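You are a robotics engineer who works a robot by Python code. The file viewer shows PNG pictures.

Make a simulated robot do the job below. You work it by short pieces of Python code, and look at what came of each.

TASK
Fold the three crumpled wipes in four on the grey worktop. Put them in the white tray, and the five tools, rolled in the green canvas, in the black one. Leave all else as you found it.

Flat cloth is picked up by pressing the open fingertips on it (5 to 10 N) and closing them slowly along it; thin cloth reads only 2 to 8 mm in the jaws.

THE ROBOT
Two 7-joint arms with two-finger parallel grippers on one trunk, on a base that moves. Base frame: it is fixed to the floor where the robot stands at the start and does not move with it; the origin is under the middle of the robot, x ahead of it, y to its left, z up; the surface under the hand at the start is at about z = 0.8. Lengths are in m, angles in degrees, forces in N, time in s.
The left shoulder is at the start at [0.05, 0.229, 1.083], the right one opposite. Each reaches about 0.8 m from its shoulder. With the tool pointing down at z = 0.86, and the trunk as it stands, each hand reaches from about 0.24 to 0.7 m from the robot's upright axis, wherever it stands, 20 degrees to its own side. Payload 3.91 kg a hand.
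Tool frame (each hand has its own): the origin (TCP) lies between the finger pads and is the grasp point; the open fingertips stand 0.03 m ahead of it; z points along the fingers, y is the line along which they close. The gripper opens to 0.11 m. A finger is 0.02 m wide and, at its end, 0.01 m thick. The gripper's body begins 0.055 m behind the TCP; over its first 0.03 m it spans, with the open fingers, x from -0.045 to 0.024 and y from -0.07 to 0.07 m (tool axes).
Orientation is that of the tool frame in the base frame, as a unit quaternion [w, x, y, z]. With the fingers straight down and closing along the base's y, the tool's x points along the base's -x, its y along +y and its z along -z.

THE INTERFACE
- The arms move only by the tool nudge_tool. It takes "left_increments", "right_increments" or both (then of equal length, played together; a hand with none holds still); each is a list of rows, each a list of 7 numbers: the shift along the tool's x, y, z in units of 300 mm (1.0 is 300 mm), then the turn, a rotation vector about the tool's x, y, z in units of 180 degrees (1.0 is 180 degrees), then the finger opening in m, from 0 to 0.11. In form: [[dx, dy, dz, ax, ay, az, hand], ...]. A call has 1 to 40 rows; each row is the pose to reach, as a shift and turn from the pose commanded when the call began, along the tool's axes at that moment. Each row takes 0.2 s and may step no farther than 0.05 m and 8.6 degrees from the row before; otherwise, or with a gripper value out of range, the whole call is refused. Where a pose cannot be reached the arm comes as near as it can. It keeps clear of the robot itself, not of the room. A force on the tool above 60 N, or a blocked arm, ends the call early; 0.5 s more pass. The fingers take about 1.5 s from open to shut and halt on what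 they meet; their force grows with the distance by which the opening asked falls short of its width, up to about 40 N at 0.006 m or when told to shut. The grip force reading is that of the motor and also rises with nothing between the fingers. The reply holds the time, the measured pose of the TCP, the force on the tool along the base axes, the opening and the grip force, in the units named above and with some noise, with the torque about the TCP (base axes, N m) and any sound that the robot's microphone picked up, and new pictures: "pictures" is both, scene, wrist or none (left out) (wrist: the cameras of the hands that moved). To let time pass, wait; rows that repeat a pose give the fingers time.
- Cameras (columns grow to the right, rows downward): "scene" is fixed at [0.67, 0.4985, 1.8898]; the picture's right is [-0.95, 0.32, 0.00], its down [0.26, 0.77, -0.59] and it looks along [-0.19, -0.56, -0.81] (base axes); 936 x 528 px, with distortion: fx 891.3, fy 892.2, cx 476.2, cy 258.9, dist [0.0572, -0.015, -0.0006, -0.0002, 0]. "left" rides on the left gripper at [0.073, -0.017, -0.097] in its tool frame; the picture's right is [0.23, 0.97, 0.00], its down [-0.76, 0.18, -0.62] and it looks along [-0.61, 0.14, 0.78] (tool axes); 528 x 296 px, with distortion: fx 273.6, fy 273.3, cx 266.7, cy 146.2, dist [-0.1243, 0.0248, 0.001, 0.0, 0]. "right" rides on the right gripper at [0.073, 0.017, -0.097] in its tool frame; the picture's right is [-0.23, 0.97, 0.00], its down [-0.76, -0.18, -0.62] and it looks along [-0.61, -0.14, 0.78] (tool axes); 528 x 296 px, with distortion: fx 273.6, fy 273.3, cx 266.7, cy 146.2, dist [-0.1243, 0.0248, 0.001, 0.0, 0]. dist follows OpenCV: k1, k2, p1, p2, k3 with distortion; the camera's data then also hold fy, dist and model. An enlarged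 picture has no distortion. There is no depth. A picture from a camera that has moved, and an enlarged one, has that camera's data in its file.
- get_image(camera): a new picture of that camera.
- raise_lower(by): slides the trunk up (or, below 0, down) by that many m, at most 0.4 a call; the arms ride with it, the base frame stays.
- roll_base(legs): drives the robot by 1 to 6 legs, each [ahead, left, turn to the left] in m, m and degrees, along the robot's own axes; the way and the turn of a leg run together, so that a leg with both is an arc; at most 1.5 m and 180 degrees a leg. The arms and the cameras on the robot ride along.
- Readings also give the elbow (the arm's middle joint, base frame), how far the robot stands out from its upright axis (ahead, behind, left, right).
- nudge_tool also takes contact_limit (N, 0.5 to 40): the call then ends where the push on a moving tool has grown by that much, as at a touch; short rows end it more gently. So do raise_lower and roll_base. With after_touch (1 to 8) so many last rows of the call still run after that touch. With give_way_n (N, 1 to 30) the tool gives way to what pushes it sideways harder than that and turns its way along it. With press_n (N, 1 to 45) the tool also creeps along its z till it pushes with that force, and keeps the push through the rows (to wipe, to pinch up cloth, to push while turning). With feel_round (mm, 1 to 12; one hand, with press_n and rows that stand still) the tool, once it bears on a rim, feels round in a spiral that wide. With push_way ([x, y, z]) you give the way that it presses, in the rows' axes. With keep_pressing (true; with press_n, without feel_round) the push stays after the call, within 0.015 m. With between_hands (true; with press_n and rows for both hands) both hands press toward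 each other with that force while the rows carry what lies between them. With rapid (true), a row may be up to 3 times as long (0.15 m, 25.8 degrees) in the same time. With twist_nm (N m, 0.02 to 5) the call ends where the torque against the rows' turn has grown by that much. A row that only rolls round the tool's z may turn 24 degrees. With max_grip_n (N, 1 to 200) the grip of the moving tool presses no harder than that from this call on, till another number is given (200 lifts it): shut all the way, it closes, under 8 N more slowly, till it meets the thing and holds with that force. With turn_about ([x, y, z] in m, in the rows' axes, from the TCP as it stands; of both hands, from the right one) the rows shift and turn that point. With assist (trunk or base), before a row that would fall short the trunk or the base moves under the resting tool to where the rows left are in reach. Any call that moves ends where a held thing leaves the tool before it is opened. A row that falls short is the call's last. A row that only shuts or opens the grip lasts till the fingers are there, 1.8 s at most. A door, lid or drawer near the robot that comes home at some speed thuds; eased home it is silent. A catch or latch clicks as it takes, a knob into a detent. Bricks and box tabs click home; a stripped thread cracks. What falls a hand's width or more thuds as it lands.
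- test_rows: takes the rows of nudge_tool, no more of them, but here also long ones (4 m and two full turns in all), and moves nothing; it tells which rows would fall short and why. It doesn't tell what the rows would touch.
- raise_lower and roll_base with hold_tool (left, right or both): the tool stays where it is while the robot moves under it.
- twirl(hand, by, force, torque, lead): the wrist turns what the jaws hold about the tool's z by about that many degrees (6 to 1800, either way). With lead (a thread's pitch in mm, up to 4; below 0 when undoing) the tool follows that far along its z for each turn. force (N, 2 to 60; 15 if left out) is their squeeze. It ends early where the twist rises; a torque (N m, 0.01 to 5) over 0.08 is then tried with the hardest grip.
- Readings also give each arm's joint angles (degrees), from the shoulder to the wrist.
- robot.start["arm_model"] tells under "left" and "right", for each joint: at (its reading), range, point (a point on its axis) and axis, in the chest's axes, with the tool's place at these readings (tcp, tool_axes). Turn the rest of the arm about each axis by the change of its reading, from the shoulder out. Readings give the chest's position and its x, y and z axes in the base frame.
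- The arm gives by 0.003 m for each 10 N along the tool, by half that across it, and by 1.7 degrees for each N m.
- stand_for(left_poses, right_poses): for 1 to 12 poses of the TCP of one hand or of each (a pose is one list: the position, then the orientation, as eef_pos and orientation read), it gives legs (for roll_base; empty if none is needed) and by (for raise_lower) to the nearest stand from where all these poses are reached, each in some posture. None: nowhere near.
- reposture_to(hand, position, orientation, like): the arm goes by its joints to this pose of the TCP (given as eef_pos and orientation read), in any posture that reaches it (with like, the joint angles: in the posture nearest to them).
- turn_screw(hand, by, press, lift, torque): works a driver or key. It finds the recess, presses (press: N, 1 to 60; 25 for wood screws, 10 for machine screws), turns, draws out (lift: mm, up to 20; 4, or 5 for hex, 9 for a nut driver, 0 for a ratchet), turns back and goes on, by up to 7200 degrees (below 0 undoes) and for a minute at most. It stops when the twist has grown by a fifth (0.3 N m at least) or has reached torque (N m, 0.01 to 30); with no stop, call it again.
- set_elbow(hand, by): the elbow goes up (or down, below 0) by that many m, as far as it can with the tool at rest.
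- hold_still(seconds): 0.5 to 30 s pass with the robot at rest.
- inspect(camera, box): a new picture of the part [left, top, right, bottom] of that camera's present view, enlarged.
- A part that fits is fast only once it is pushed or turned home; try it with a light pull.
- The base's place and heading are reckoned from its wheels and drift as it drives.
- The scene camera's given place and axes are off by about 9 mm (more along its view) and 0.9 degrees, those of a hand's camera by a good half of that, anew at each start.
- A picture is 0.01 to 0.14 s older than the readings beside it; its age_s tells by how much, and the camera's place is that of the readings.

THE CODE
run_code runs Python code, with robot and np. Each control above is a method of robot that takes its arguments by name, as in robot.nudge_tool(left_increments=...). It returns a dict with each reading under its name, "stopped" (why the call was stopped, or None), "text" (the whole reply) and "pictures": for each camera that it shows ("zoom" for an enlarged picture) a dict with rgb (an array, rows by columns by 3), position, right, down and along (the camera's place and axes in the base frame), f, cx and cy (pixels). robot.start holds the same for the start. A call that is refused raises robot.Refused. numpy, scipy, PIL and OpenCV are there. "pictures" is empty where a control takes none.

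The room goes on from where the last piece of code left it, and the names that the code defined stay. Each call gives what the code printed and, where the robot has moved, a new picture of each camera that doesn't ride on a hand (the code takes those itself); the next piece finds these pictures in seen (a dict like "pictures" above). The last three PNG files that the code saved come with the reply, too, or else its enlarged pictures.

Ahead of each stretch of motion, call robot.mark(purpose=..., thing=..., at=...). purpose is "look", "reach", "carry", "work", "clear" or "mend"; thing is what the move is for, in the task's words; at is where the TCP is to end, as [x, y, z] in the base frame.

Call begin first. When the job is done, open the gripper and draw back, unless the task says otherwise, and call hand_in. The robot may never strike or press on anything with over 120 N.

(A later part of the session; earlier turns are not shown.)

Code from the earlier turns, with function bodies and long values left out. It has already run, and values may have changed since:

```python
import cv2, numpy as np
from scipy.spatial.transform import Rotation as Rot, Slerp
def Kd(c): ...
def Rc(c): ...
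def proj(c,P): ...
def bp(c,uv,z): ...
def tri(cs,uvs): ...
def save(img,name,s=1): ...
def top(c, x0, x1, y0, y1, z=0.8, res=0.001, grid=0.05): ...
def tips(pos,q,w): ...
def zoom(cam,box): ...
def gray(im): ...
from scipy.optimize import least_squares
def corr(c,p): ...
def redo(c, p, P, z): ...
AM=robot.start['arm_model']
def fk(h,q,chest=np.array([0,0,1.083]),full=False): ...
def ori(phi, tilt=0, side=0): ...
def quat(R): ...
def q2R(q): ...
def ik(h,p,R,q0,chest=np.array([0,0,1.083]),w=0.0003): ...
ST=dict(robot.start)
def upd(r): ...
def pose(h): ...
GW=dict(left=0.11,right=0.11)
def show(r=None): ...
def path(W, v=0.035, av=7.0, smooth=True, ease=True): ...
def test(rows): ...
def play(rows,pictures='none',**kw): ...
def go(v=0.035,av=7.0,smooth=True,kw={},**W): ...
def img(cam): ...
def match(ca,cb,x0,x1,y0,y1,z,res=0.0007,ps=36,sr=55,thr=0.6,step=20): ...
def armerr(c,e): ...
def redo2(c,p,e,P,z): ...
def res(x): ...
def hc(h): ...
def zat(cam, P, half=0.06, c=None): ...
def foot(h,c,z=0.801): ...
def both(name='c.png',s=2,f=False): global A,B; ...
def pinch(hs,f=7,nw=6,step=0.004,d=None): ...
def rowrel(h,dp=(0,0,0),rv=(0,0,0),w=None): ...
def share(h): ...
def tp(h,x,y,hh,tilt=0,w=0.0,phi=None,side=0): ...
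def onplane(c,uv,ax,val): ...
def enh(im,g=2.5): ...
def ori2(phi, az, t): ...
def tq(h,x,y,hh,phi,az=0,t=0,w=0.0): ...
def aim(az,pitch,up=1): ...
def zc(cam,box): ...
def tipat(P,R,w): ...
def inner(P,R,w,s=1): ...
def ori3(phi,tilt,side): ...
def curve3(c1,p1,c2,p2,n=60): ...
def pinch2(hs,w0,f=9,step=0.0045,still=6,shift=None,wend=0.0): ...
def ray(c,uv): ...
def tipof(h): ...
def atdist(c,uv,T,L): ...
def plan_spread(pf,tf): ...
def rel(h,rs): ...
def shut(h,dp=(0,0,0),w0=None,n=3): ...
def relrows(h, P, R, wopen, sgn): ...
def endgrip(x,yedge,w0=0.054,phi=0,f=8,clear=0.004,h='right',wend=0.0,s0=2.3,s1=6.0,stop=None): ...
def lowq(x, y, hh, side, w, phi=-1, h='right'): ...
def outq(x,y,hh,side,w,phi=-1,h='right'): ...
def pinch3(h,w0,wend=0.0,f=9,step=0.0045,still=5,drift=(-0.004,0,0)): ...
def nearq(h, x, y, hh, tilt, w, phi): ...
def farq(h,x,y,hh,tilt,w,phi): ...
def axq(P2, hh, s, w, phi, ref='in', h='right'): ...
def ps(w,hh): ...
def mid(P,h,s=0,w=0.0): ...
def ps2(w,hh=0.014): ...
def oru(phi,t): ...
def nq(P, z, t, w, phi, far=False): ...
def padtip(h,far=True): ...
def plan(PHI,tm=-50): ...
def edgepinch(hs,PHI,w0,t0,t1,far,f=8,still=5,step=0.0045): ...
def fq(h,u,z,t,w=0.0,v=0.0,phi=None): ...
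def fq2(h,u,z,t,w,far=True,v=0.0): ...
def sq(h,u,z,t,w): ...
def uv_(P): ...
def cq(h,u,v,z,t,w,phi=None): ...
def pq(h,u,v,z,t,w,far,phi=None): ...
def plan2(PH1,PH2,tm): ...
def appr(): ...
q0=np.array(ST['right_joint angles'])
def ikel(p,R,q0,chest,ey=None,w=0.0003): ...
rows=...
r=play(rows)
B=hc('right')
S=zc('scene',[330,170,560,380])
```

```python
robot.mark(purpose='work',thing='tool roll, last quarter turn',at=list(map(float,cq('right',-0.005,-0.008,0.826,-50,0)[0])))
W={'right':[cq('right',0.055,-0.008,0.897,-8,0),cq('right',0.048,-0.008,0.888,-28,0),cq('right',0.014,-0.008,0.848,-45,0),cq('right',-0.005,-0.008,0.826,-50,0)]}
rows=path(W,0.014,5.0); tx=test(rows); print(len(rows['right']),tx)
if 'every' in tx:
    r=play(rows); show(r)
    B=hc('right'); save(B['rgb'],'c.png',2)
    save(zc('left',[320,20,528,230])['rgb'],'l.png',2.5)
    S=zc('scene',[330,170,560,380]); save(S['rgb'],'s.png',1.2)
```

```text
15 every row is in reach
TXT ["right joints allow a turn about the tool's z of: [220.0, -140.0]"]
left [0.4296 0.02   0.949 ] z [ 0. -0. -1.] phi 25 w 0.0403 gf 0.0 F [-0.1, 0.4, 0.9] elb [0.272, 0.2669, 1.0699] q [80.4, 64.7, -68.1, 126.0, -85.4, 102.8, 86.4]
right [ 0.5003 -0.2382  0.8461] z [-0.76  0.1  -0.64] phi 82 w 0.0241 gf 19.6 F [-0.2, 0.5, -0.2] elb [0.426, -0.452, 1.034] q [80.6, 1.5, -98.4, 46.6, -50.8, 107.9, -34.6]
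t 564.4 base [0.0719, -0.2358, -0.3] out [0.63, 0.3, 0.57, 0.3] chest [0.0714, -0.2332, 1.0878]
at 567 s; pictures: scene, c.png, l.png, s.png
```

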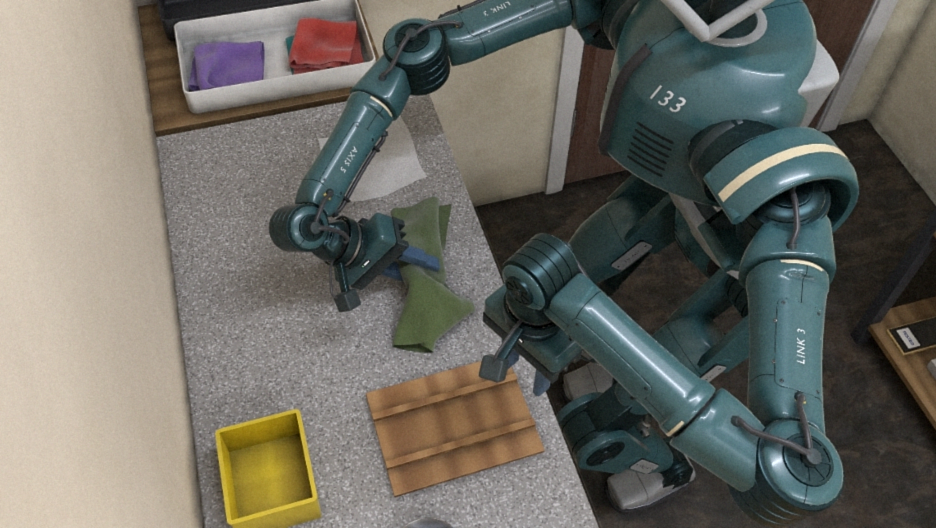

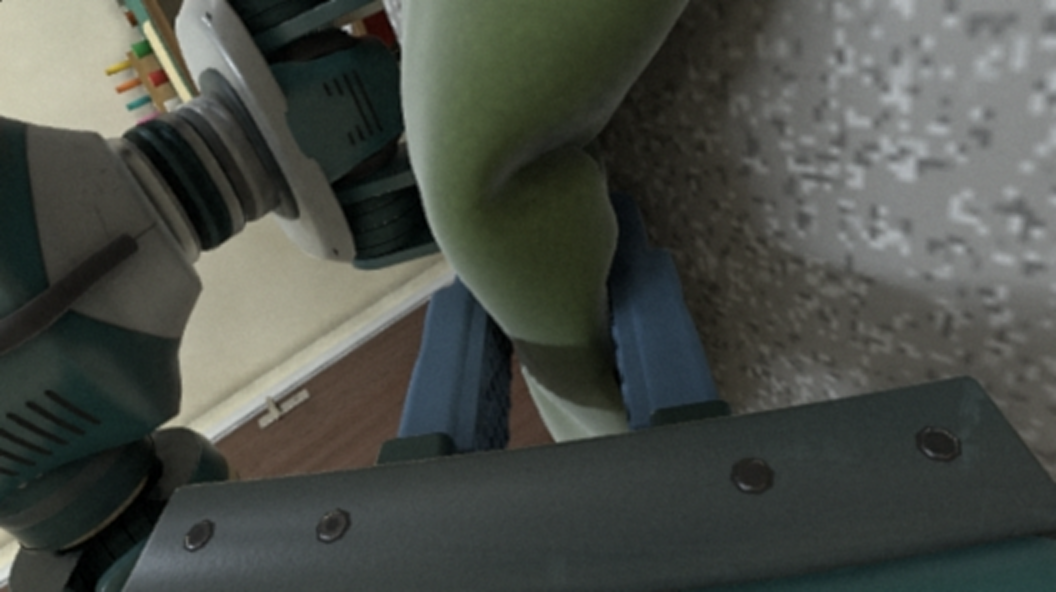

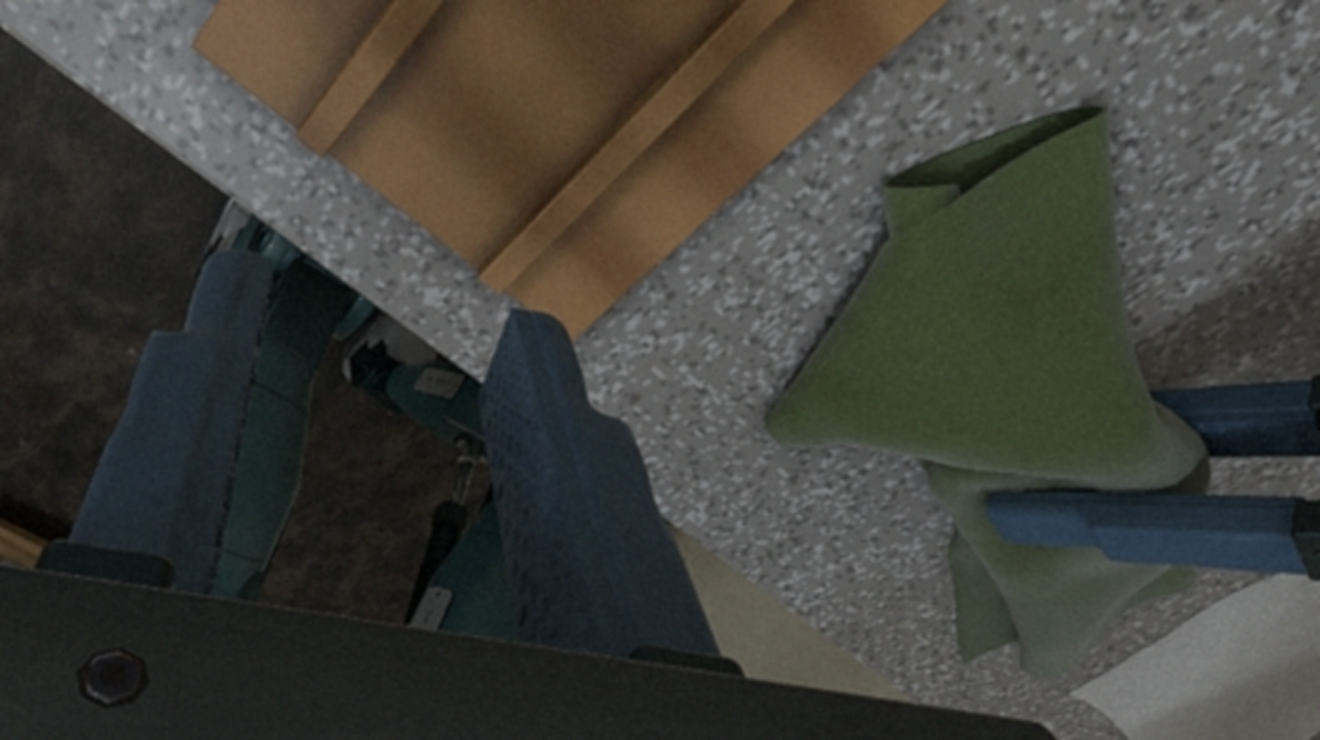

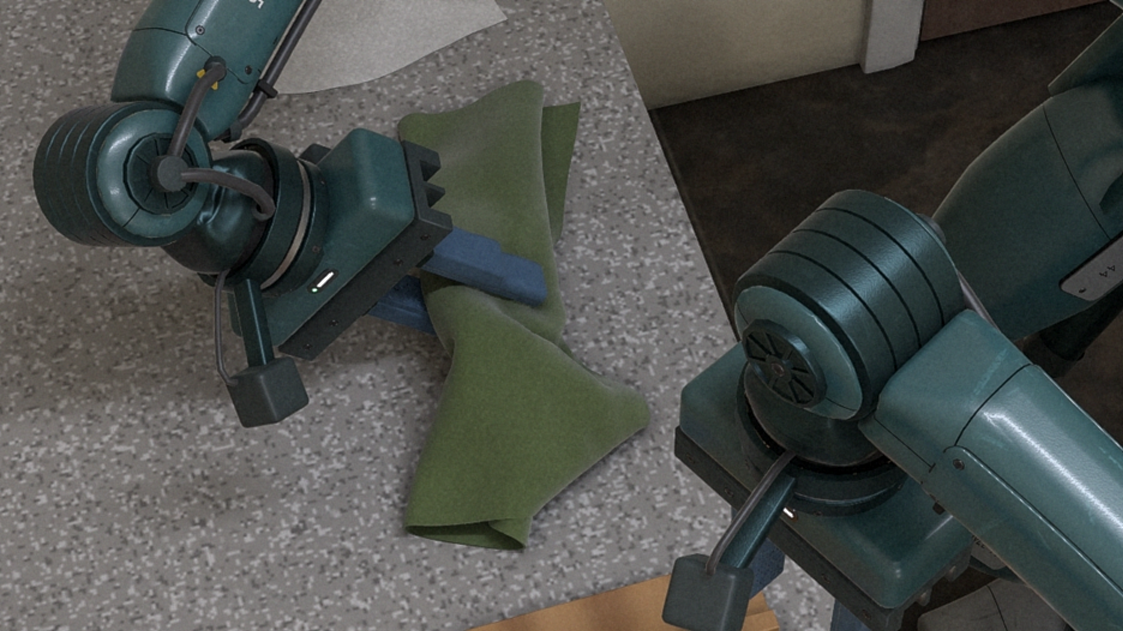

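```python
S1=zc('scene',[385,255,495,365]); S2=zc('scene',[375,185,485,290])
save(S1['rgb'],'s1.png',1.2); save(S2['rgb'],'s2.png',1.2)
save(zc('left',[400,60,528,230])['rgb'],'l.png',2.5)
```

```text
at 572 s; pictures: s1.png, s2.png, l.png
```

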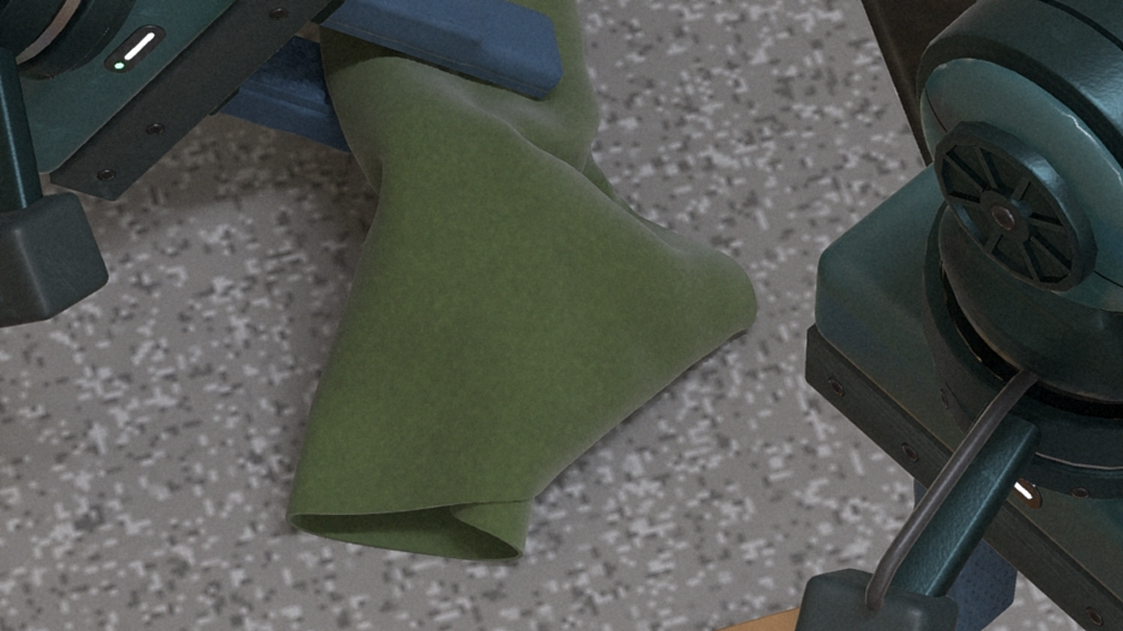

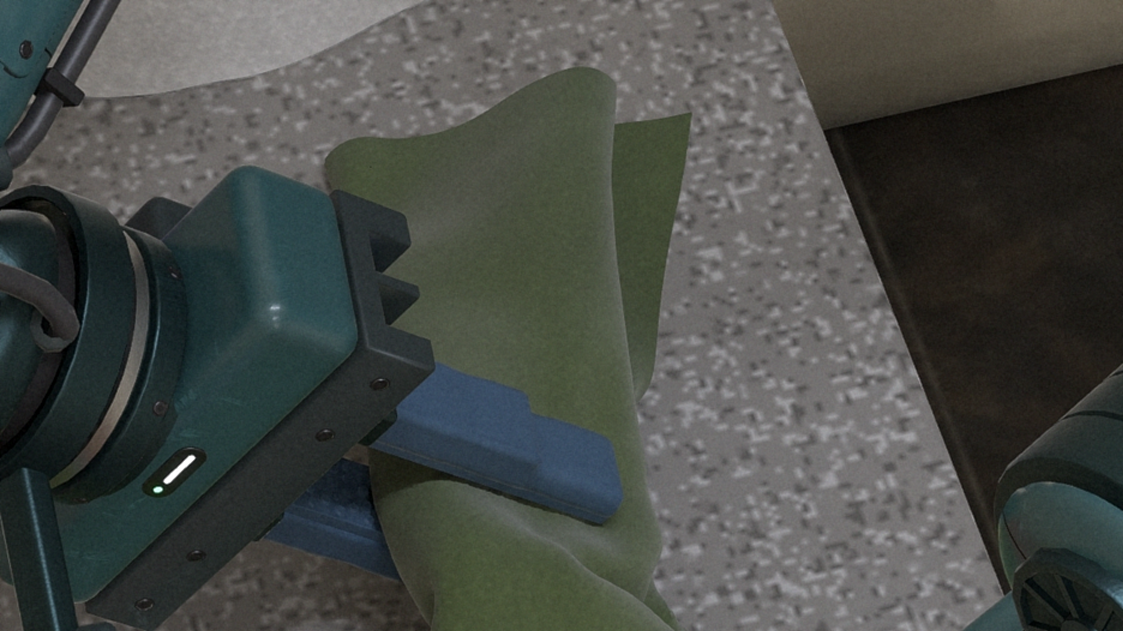

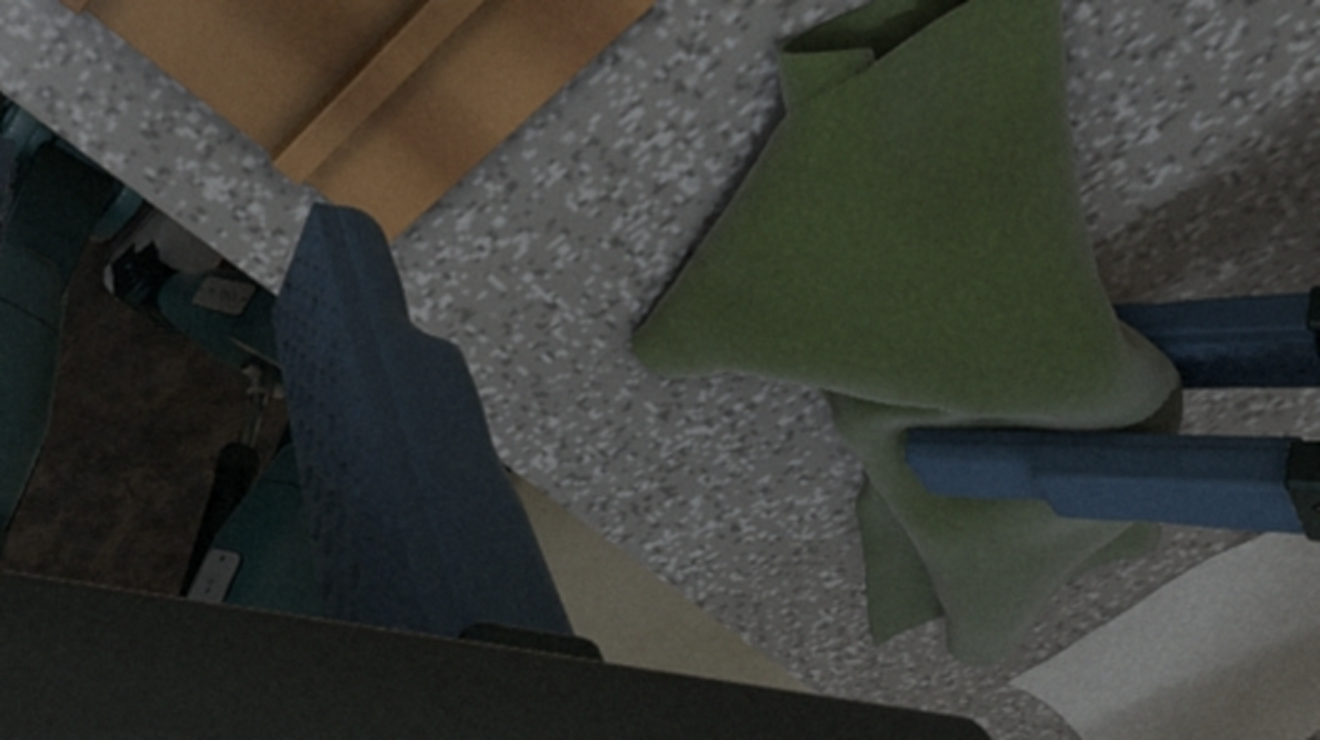

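```python
robot.mark(purpose='work',thing='tool roll, last quarter turn',at=list(map(float,cq('right',0.015,-0.008,0.86,-5,0.085)[0])))
r=upd(robot.nudge_tool(right_increments=[rowrel('right',w=0.028)],pictures='none')); GW['right']=0.028
W={'right':[pq('right',0.020,-0.008,0.8125,-38,0.042,True),pq('right',0.050,-0.008,0.8115,-24,0.064,True),pq('right',0.062,-0.008,0.828,-15,0.078,True),cq('right',0.018,-0.008,0.858,-4,0.085)]}
rows=path(W,0.010,5.0); tx=test(rows); print(len(rows['right']),tx)
if 'every' in tx:
    r=play(rows); show(r)
    B=hc('right'); save(B['rgb'],'c.png',2)
    save(zc('left',[320,20,528,230])['rgb'],'l.png',2.5)
    S=zc('scene',[330,170,560,380]); save(S['rgb'],'s.png',1.2)
```

```text
11 every row is in reach
TXT ["right joints allow a turn about the tool's z of: [210.0, -160.0]"]
left [0.4296 0.02   0.9489] z [-0. -0. -1.] phi 25 w 0.0403 gf 0.0 F [-0.2, 0.4, 0.9] elb [0.272, 0.2669, 1.0699] q [80.4, 64.7, -68.1, 126.0, -85.4, 102.8, 86.4]
right [ 0.502  -0.2381  0.8879] z [-0.07  0.01 -1.  ] phi 82 w 0.0847 gf 0.0 F [0.1, 0.2, 0.0] elb [0.4209, -0.519, 1.138] q [100.5, 13.8, -104.8, 91.8, -75.9, 78.1, -7.8]
t 575.9 base [0.072, -0.2358, -0.3] out [0.5, 0.3, 0.57, 0.34] chest [0.0714, -0.2332, 1.0877]
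at 576 s; pictures: scene, c.png, l.png, s.png
```

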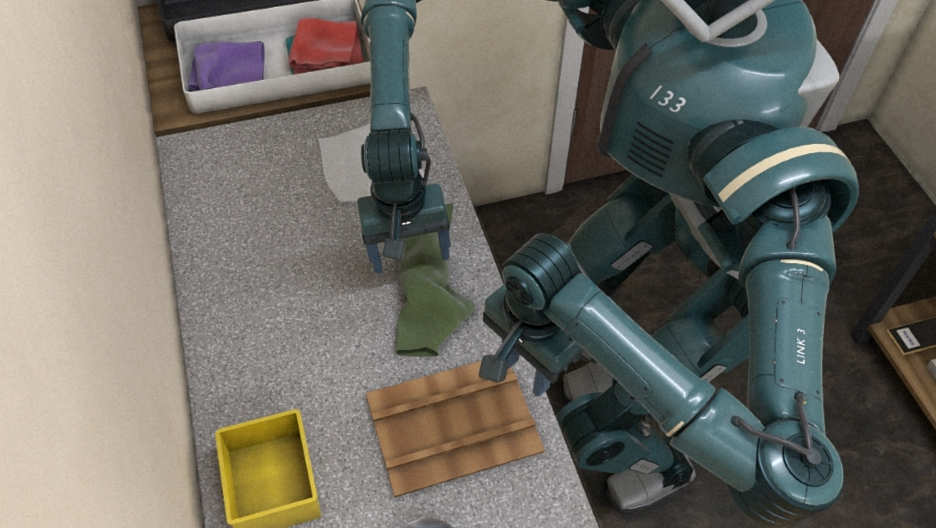

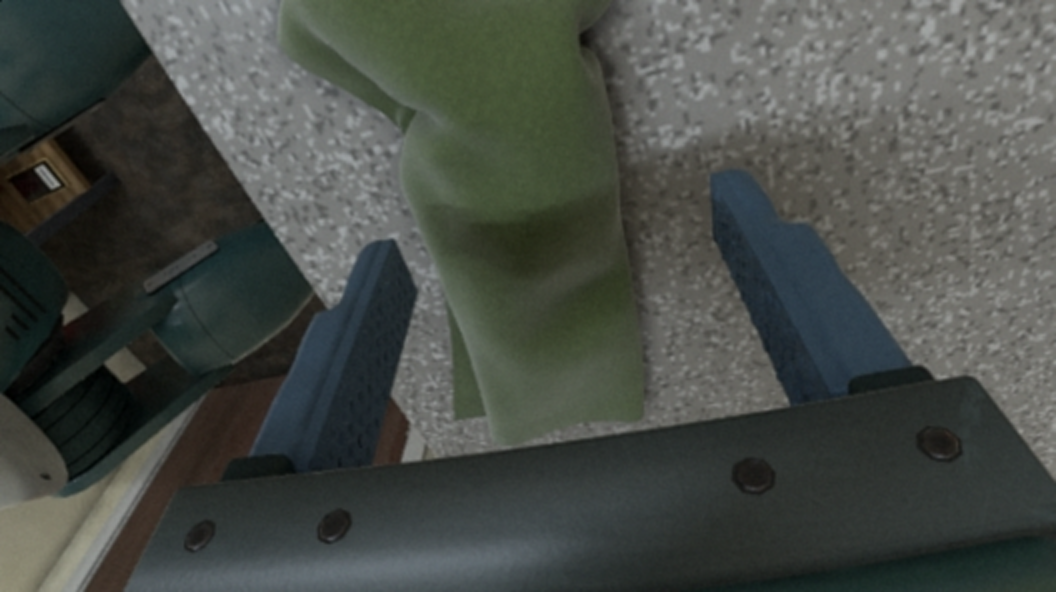

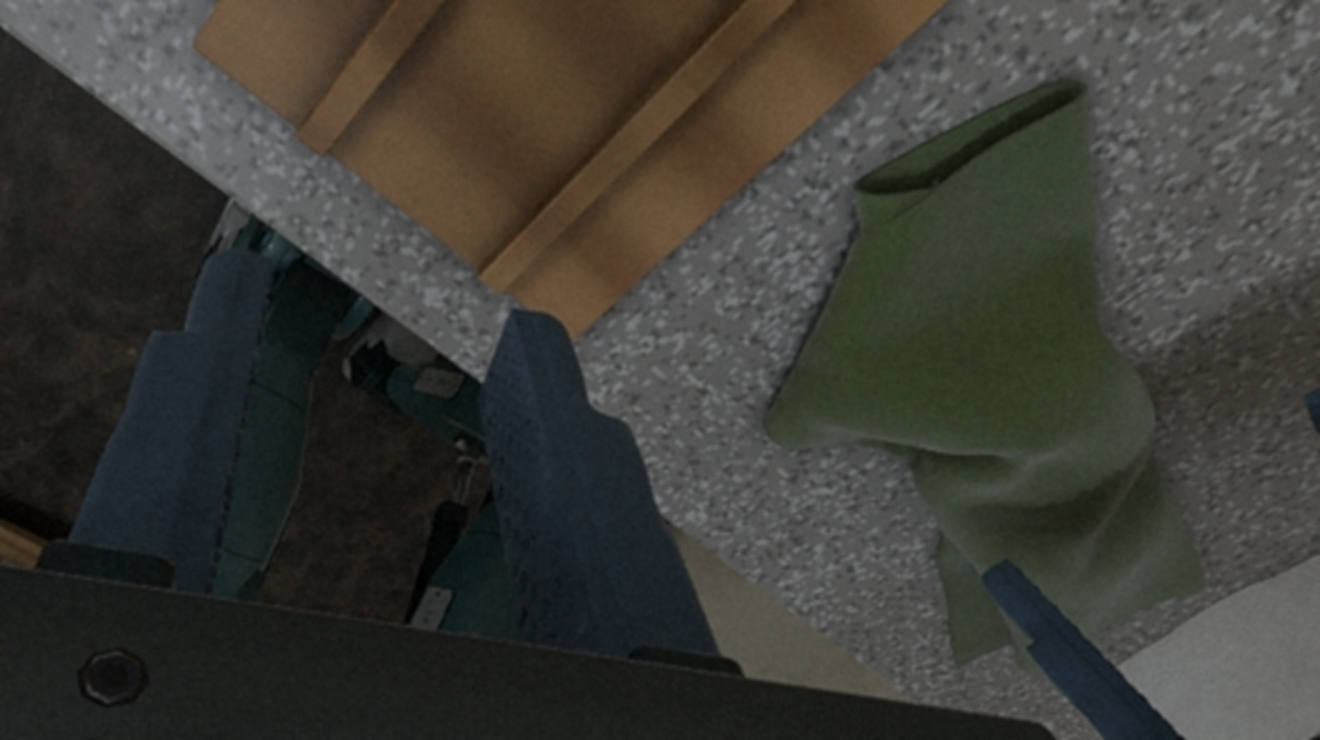

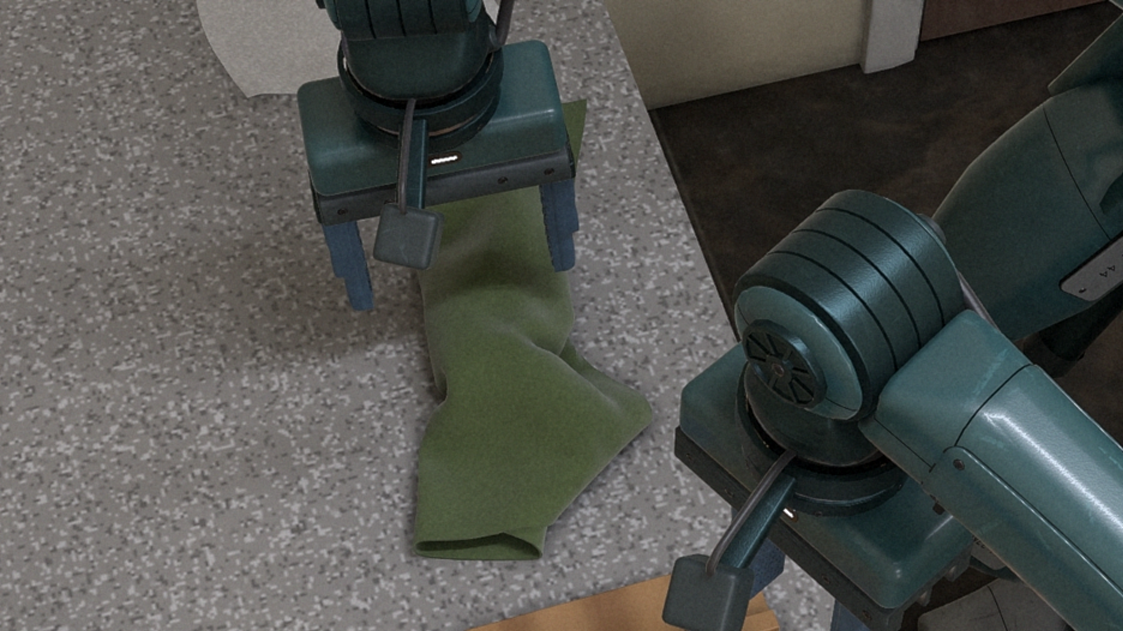

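```python
for k,u,z in [('far',(585,40),0.812),('far',(612,130),0.812),('far',(628,260),0.812),('far',(643,400),0.808),('near',(405,130),0.815),('near',(405,190),0.815),('near',(445,290),0.815),('near',(490,410),0.815),('bight',(278,40),0.808),('corner',(455,418),0.804),('end',(560,425),0.808)]:
    print(k,uv_(bp(B,np.array([u])/2,z)[0]))
save(top(S,0.38,0.60,-0.42,-0.06,0.81,0.0004),'t.png')
```

```text
far (0.0323, 0.0287)
far (0.0357, -0.0011)
far (0.0341, -0.0538)
far (0.031, -0.1409)
near (-0.0305, 0.0139)
near (-0.0387, -0.0074)
near (-0.0394, -0.0535)
near (-0.0425, -0.1293)
bight (-0.0639, 0.0507)
corner (-0.0687, -0.1464)
end (-0.013, -0.1545)
at 576 s; pictures: t.png
```

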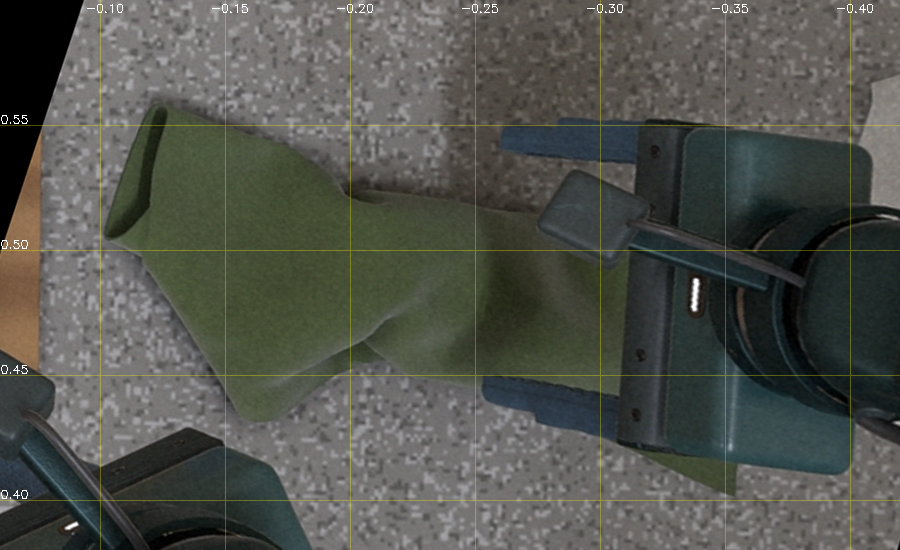

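```python
robot.mark(purpose='reach',thing='tool roll',at=list(map(float,cq('right',0.006,-0.010,0.8075,0,0.03,81)[0])))
rows=path({'right':[cq('right',0.000,-0.010,0.832,0,0.094,81),cq('right',-0.002,-0.010,0.8075,0,0.094,81)]},0.016,7.0)
r=play(rows); show(r)
if abs(ST['right_wrist_force'][2])<4:
    rows=path({'right':[cq('right',0.006,-0.010,0.8075,0,0.046,81)]},0.0018,7.0,ease=False)
    r=play(rows)
    r=upd(robot.nudge_tool(right_increments=[rowrel('right',w=0.0)],max_grip_n=22,pictures='none')); GW['right']=0.0; show(r)
    b0=hc('right')['rgb']
    if ST['right_grip_width']>0.018:
        robot.mark(purpose='carry',thing='tool roll',at=[0.52,-0.27,0.95])
        rows=path({'right':[cq('right',0.006,-0.010,0.825,0,0,81),cq('right',0.015,-0.014,0.875,0,0,80),tipat([0.52,-0.27,0.92],ori(72),0)]},0.02,6.0)
        r=play(rows); show(r)
    B=hc('right'); save(np.vstack([b0,B['rgb']]),'c.png',2)
    A=hc('left'); save(A['rgb'],'l.png',2.5)
    S=zc('scene',[300,130,530,360]); save(S['rgb'],'s.png',1.2)
```

```text
TXT ["right joints allow a turn about the tool's z of: [170.0, -170.0]"]
left [0.4296 0.02   0.9491] z [ 0.   -0.01 -1.  ] phi 25 w 0.0403 gf 0.1 F [-0.4, 0.8, 0.6] elb [0.2719, 0.267, 1.0689] q [80.5, 64.6, -68.1, 125.9, -85.3, 102.9, 86.4]
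right [ 0.4814 -0.237   0.8377] z [-0.    0.01 -1.  ] phi 81 w 0.0937 gf 0.0 F [0.1, 0.1, 0.1] elb [0.424, -0.517, 1.1251] q [98.5, 13.3, -110.5, 98.2, -83.9, 70.4, 1.0]
t 577.4 base [0.0719, -0.2358, -0.3] out [0.48, 0.3, 0.57, 0.34] chest [0.0711, -0.2331, 1.0869]
TXT ["right joints allow a turn about the tool's z of: [170.0, -170.0]"]
left [0.4298 0.02   0.9488] z [-0. -0. -1.] phi 25 w 0.0403 gf 0.1 F [-0.5, 0.8, 0.4] elb [0.2719, 0.267, 1.0689] q [80.5, 64.6, -68.1, 125.9, -85.3, 102.9, 86.4]
right [ 0.4883 -0.2378  0.8383] z [-0.   -0.01 -1.  ] phi 81 w 0.0293 gf 1.9 F [0.5, 0.1, 0.8] elb [0.4239, -0.5139, 1.125] q [98.4, 12.8, -110.4, 96.5, -83.4, 71.2, 0.1]
t 580.7 base [0.0721, -0.2358, -0.3] out [0.48, 0.3, 0.57, 0.34] chest [0.0715, -0.2332, 1.0869]
TXT ["right joints allow a turn about the tool's z of: [200.0, -170.0]"]
left [0.4296 0.02   0.949 ] z [ 0. -0. -1.] phi 25 w 0.0403 gf 0.0 F [-0.5, 0.4, 0.4] elb [0.2719, 0.267, 1.0689] q [80.5, 64.6, -68.1, 125.9, -85.3, 102.9, 86.4]
right [ 0.52   -0.2706  0.9496] z [ 0.01  0.   -1.  ] phi 72 w 0.0159 gf 20.9 F [0.2, 0.3, -0.8] elb [0.4059, -0.5481, 1.1748] q [107.9, 19.3, -103.0, 94.1, -73.7, 81.9, -0.9]
t 583.8 base [0.0719, -0.2358, -0.3] out [0.51, 0.3, 0.57, 0.37] chest [0.0712, -0.2332, 1.0869]
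at 587 s; pictures: scene, c.png, l.png, s.png
```

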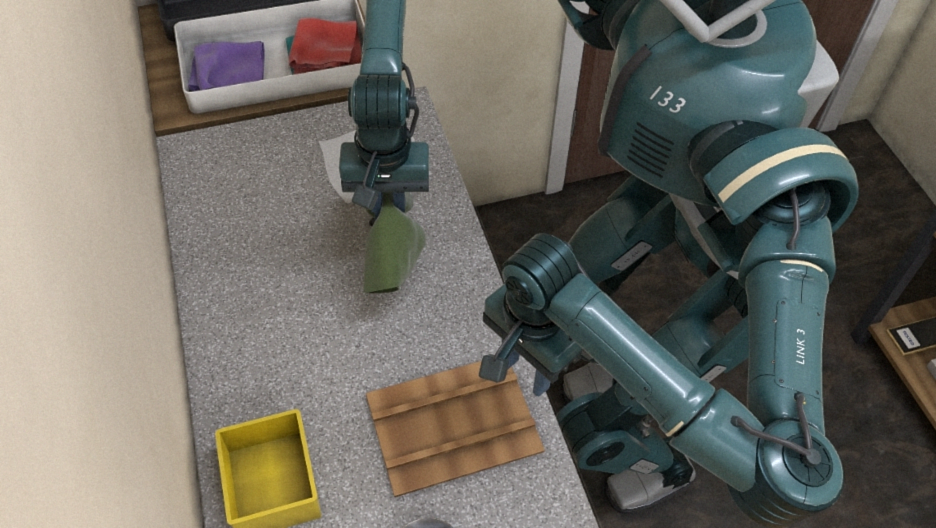

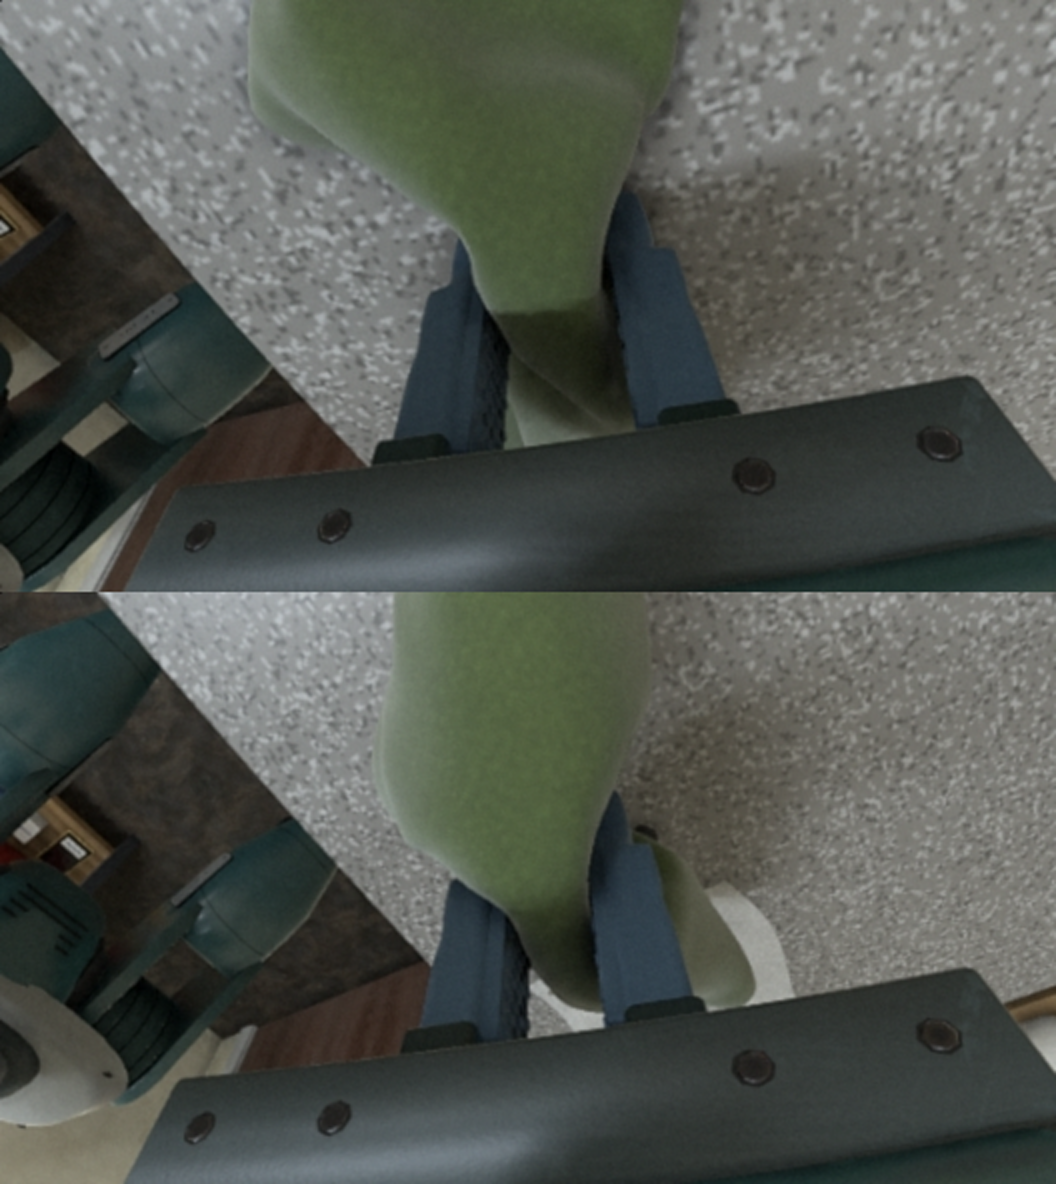

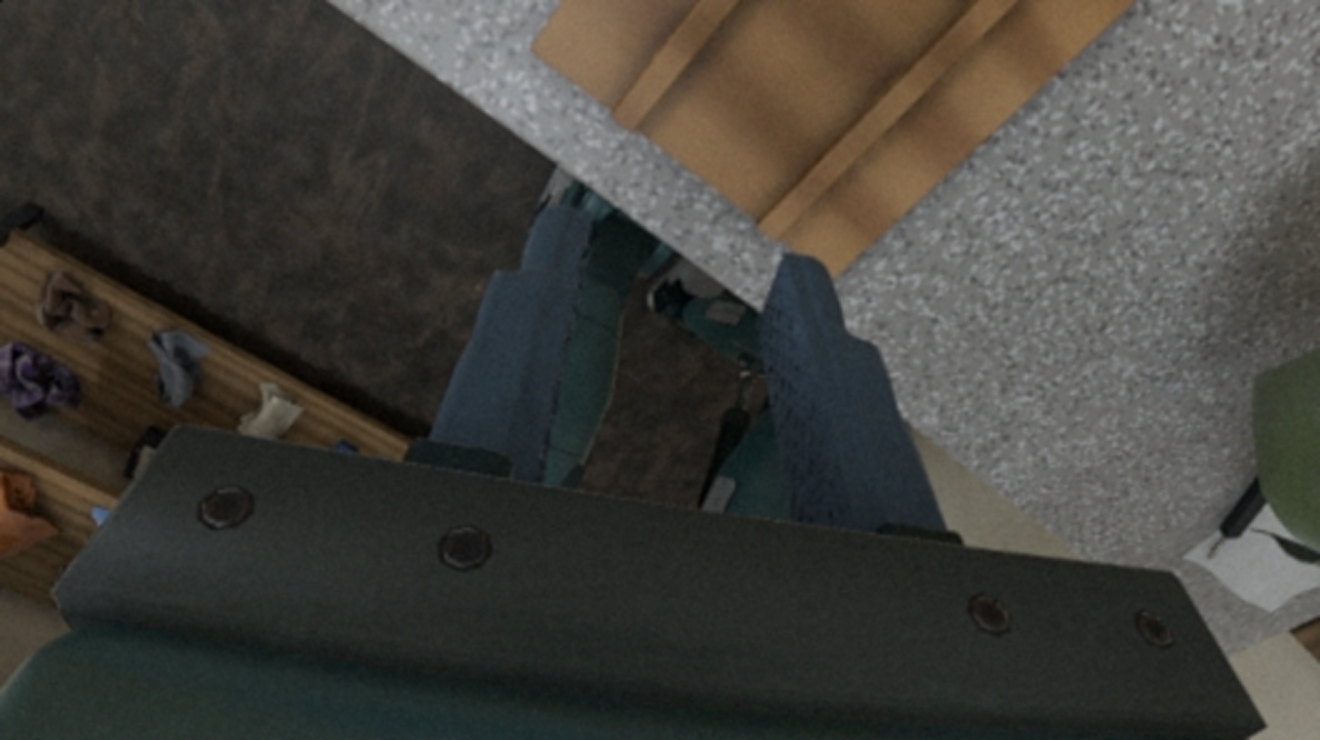

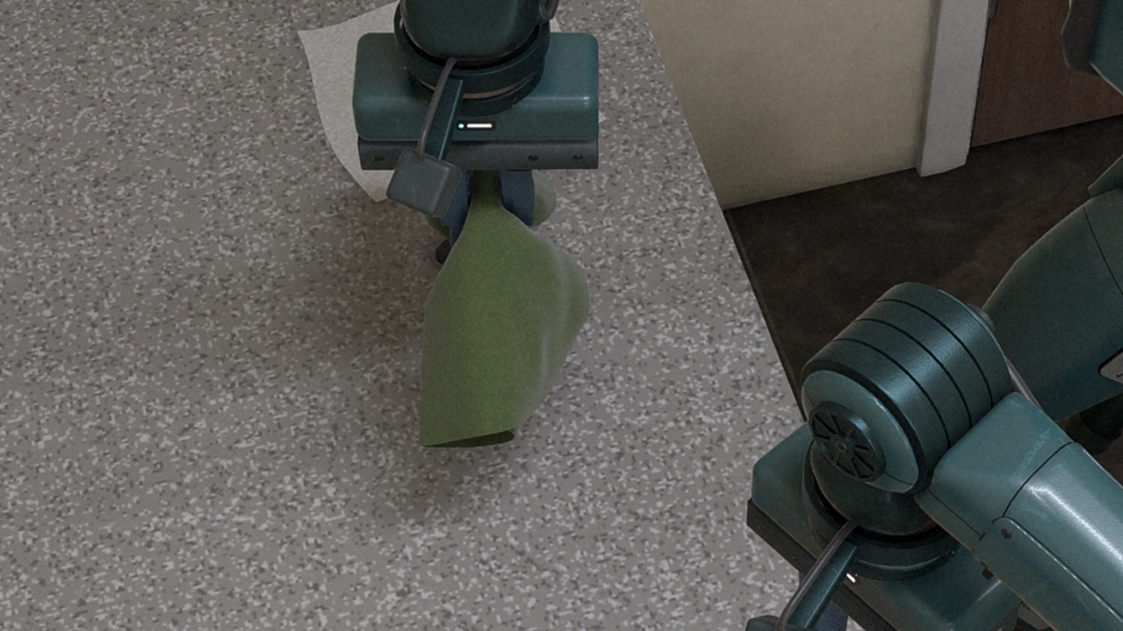

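```python
ZL=zc('left',[440,140,528,260]); save(ZL['rgb'],'l.png',2.0)
ZR=zc('right',[270,70,420,220]); save(ZR['rgb'],'r.png',2.0)
ZS=zc('scene',[345,180,435,250]); save(ZS['rgb'],'s.png',1.2)
print(ZL['rgb'].shape,ZR['rgb'].shape,ZS['rgb'].shape)
```

```text
(296, 528, 3) (296, 528, 3) (526, 936, 3)
at 592 s; pictures: l.png, r.png, s.png
```

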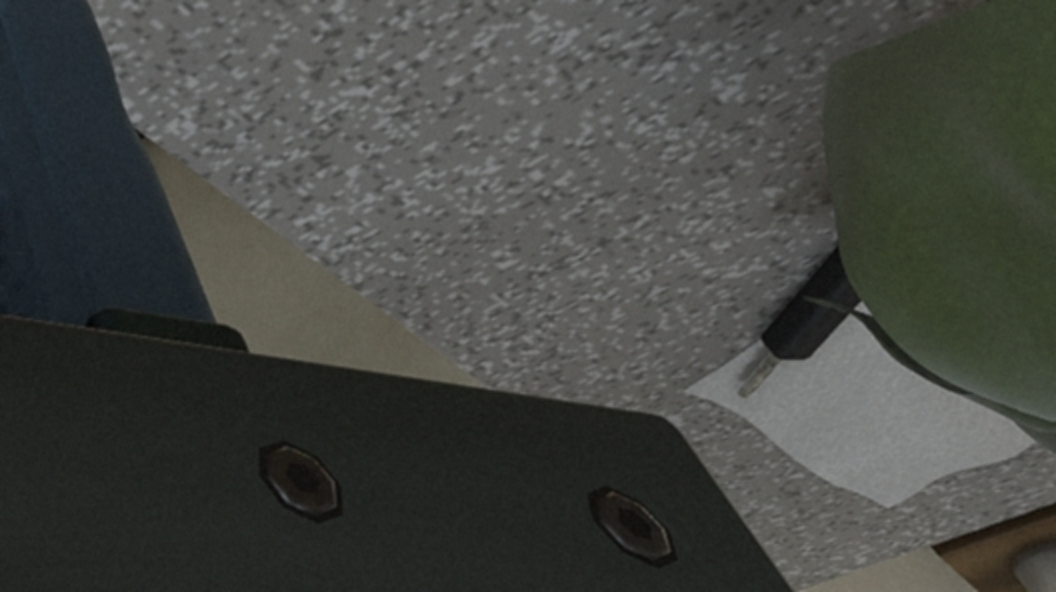

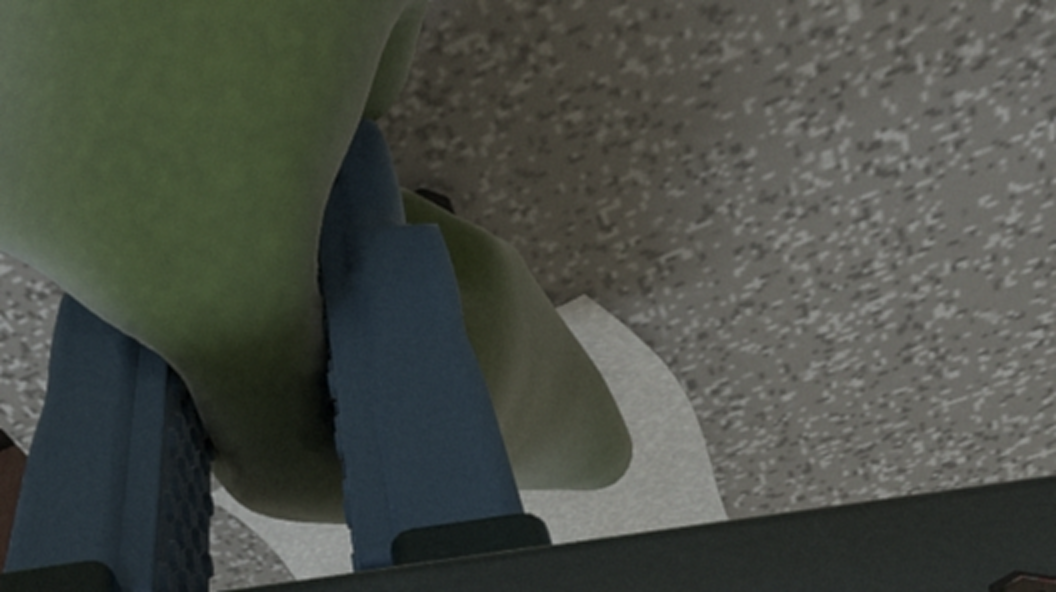

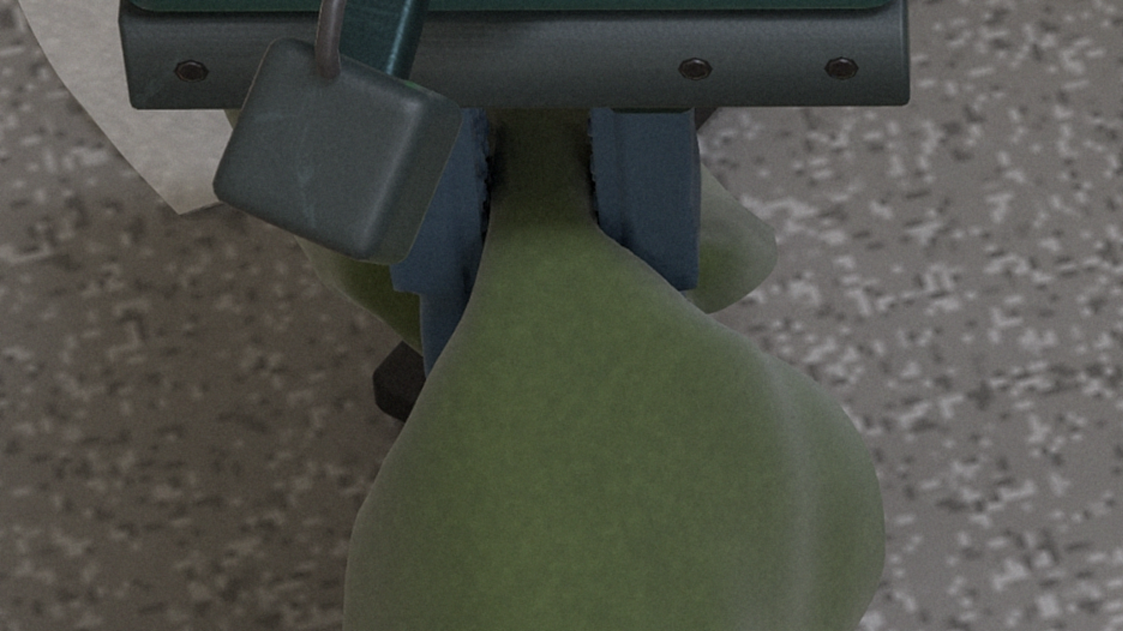

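```python
X,e=tri([ZS,ZR],[np.array([385,392])/1.2,np.array([435,195])/2]); print('dark end',X,e)
for z in (0.803,0.81,0.83,0.85,0.87):
    print(z,'S',bp(ZS,np.array([[385,392]])/1.2,z)[0].round(3),'R',bp(ZR,np.array([[435,195]])/2,z)[0].round(3),'neck',bp(ZL,np.array([[787,345]])/2,z)[0].round(3),'tip',bp(ZL,np.array([[745,395]])/2,z)[0].round(3),'mid',bp(ZL,np.array([[848,275]])/2,z)[0].round(3))
print(ZL['position'],ZL['f'])
print('white cloth corner',bp(ZL,np.array([[685,392]])/2,0.80)[0].round(3))
r=upd(robot.hold_still(seconds=0.5)); show(r)
print([l for l in r['text'].split('\n') if 'torque' in l or 'sound' in l])
```

```text
dark end [ 0.5291 -0.3703  0.7888] [array([ 8.4, -1.2]), array([ 2.9, -1. ])]
0.803 S [ 0.533 -0.359  0.803] R [ 0.529 -0.361  0.803] neck [ 0.447 -0.422  0.803] tip [ 0.425 -0.441  0.803] mid [ 0.475 -0.399  0.803]
0.81 S [ 0.534 -0.354  0.81 ] R [ 0.53  -0.356  0.81 ] neck [ 0.448 -0.408  0.81 ] tip [ 0.427 -0.427  0.81 ] mid [ 0.475 -0.385  0.81 ]
0.83 S [ 0.536 -0.338  0.83 ] R [ 0.532 -0.343  0.83 ] neck [ 0.452 -0.368  0.83 ] tip [ 0.432 -0.385  0.83 ] mid [ 0.477 -0.347  0.83 ]
0.85 S [ 0.539 -0.322  0.85 ] R [ 0.534 -0.33   0.85 ] neck [ 0.455 -0.328  0.85 ] tip [ 0.437 -0.343  0.85 ] mid [ 0.478 -0.309  0.85 ]
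0.87 S [ 0.541 -0.306  0.87 ] R [ 0.536 -0.317  0.87 ] neck [ 0.459 -0.287  0.87 ] tip [ 0.443 -0.301  0.87 ] mid [ 0.479 -0.27   0.87 ]
[0.4891 0.0677 1.0463] 590.5
white cloth corner [ 0.412 -0.429  0.8  ]
left [0.4296 0.02   0.949 ] z [ 0. -0. -1.] phi 25 w 0.0403 gf 0.0 F [-0.4, 0.8, 0.5] elb [0.2719, 0.267, 1.0689] q [80.5, 64.6, -68.1, 125.9, -85.3, 102.9, 86.4]
right [ 0.5199 -0.2705  0.9494] z [ 0.01  0.01 -1.  ] phi 72 w 0.0159 gf 20.8 F [0.2, 0.3, -0.7] elb [0.406, -0.5481, 1.174] q [107.9, 19.3, -103.0, 94.1, -73.7, 81.8, -0.8]
t 595.3 base [0.0719, -0.2358, -0.3] out [0.51, 0.3, 0.57, 0.37] chest [0.0712, -0.2331, 1.0869]
['left_ft_torque: [-0.12, -0.04, 0.01]', 'right_ft_torque: [-0.05, -0.03, 0.12]']
at 596 s; pictures: scene
```

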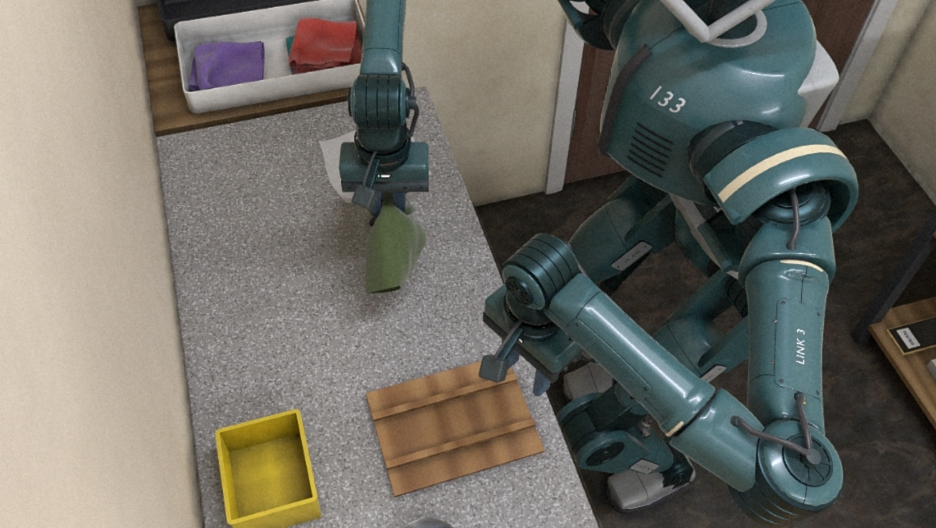

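```python
robot.mark(purpose='mend',thing='tool roll, back on the worktop',at=[0.502,-0.222,0.85])
rows=path({'right':[tipat([0.485,-0.258,0.905],ori(80),0),tipat([0.474,-0.245,0.872],ori(82.5),0),tipat([0.490,-0.228,0.842],ori(82.5),0),tipat([0.502,-0.222,0.820],ori(82.5),0)]},0.012,6.0)
r=play(rows,contact_limit=None) if False else play(rows); show(r)
B=hc('right'); save(B['rgb'],'c.png',2)
save(zc('left',[320,20,528,230])['rgb'],'l.png',2.5)
S=zc('scene',[320,150,550,380]); save(S['rgb'],'s.png',1.2)
```

```text
TXT ["right joints allow a turn about the tool's z of: [180.0, -160.0]"]
left [0.4296 0.0201 0.9489] z [ 0.   -0.01 -1.  ] phi 25 w 0.0403 gf 0.2 F [-0.5, 0.9, 0.7] elb [0.2718, 0.267, 1.0699] q [80.4, 64.7, -68.1, 126.0, -85.4, 102.8, 86.4]
right [ 0.5018 -0.2219  0.8497] z [-0.01  0.   -1.  ] phi 82 w 0.0148 gf 20.0 F [-0.2, 0.5, 0.1] elb [0.4258, -0.4999, 1.1239] q [98.0, 10.3, -108.3, 91.5, -82.0, 73.1, -3.8]
t 599.6 base [0.0719, -0.2358, -0.3] out [0.49, 0.3, 0.57, 0.32] chest [0.0712, -0.2331, 1.0877]
at 602 s; pictures: scene, c.png, l.png, s.png
```

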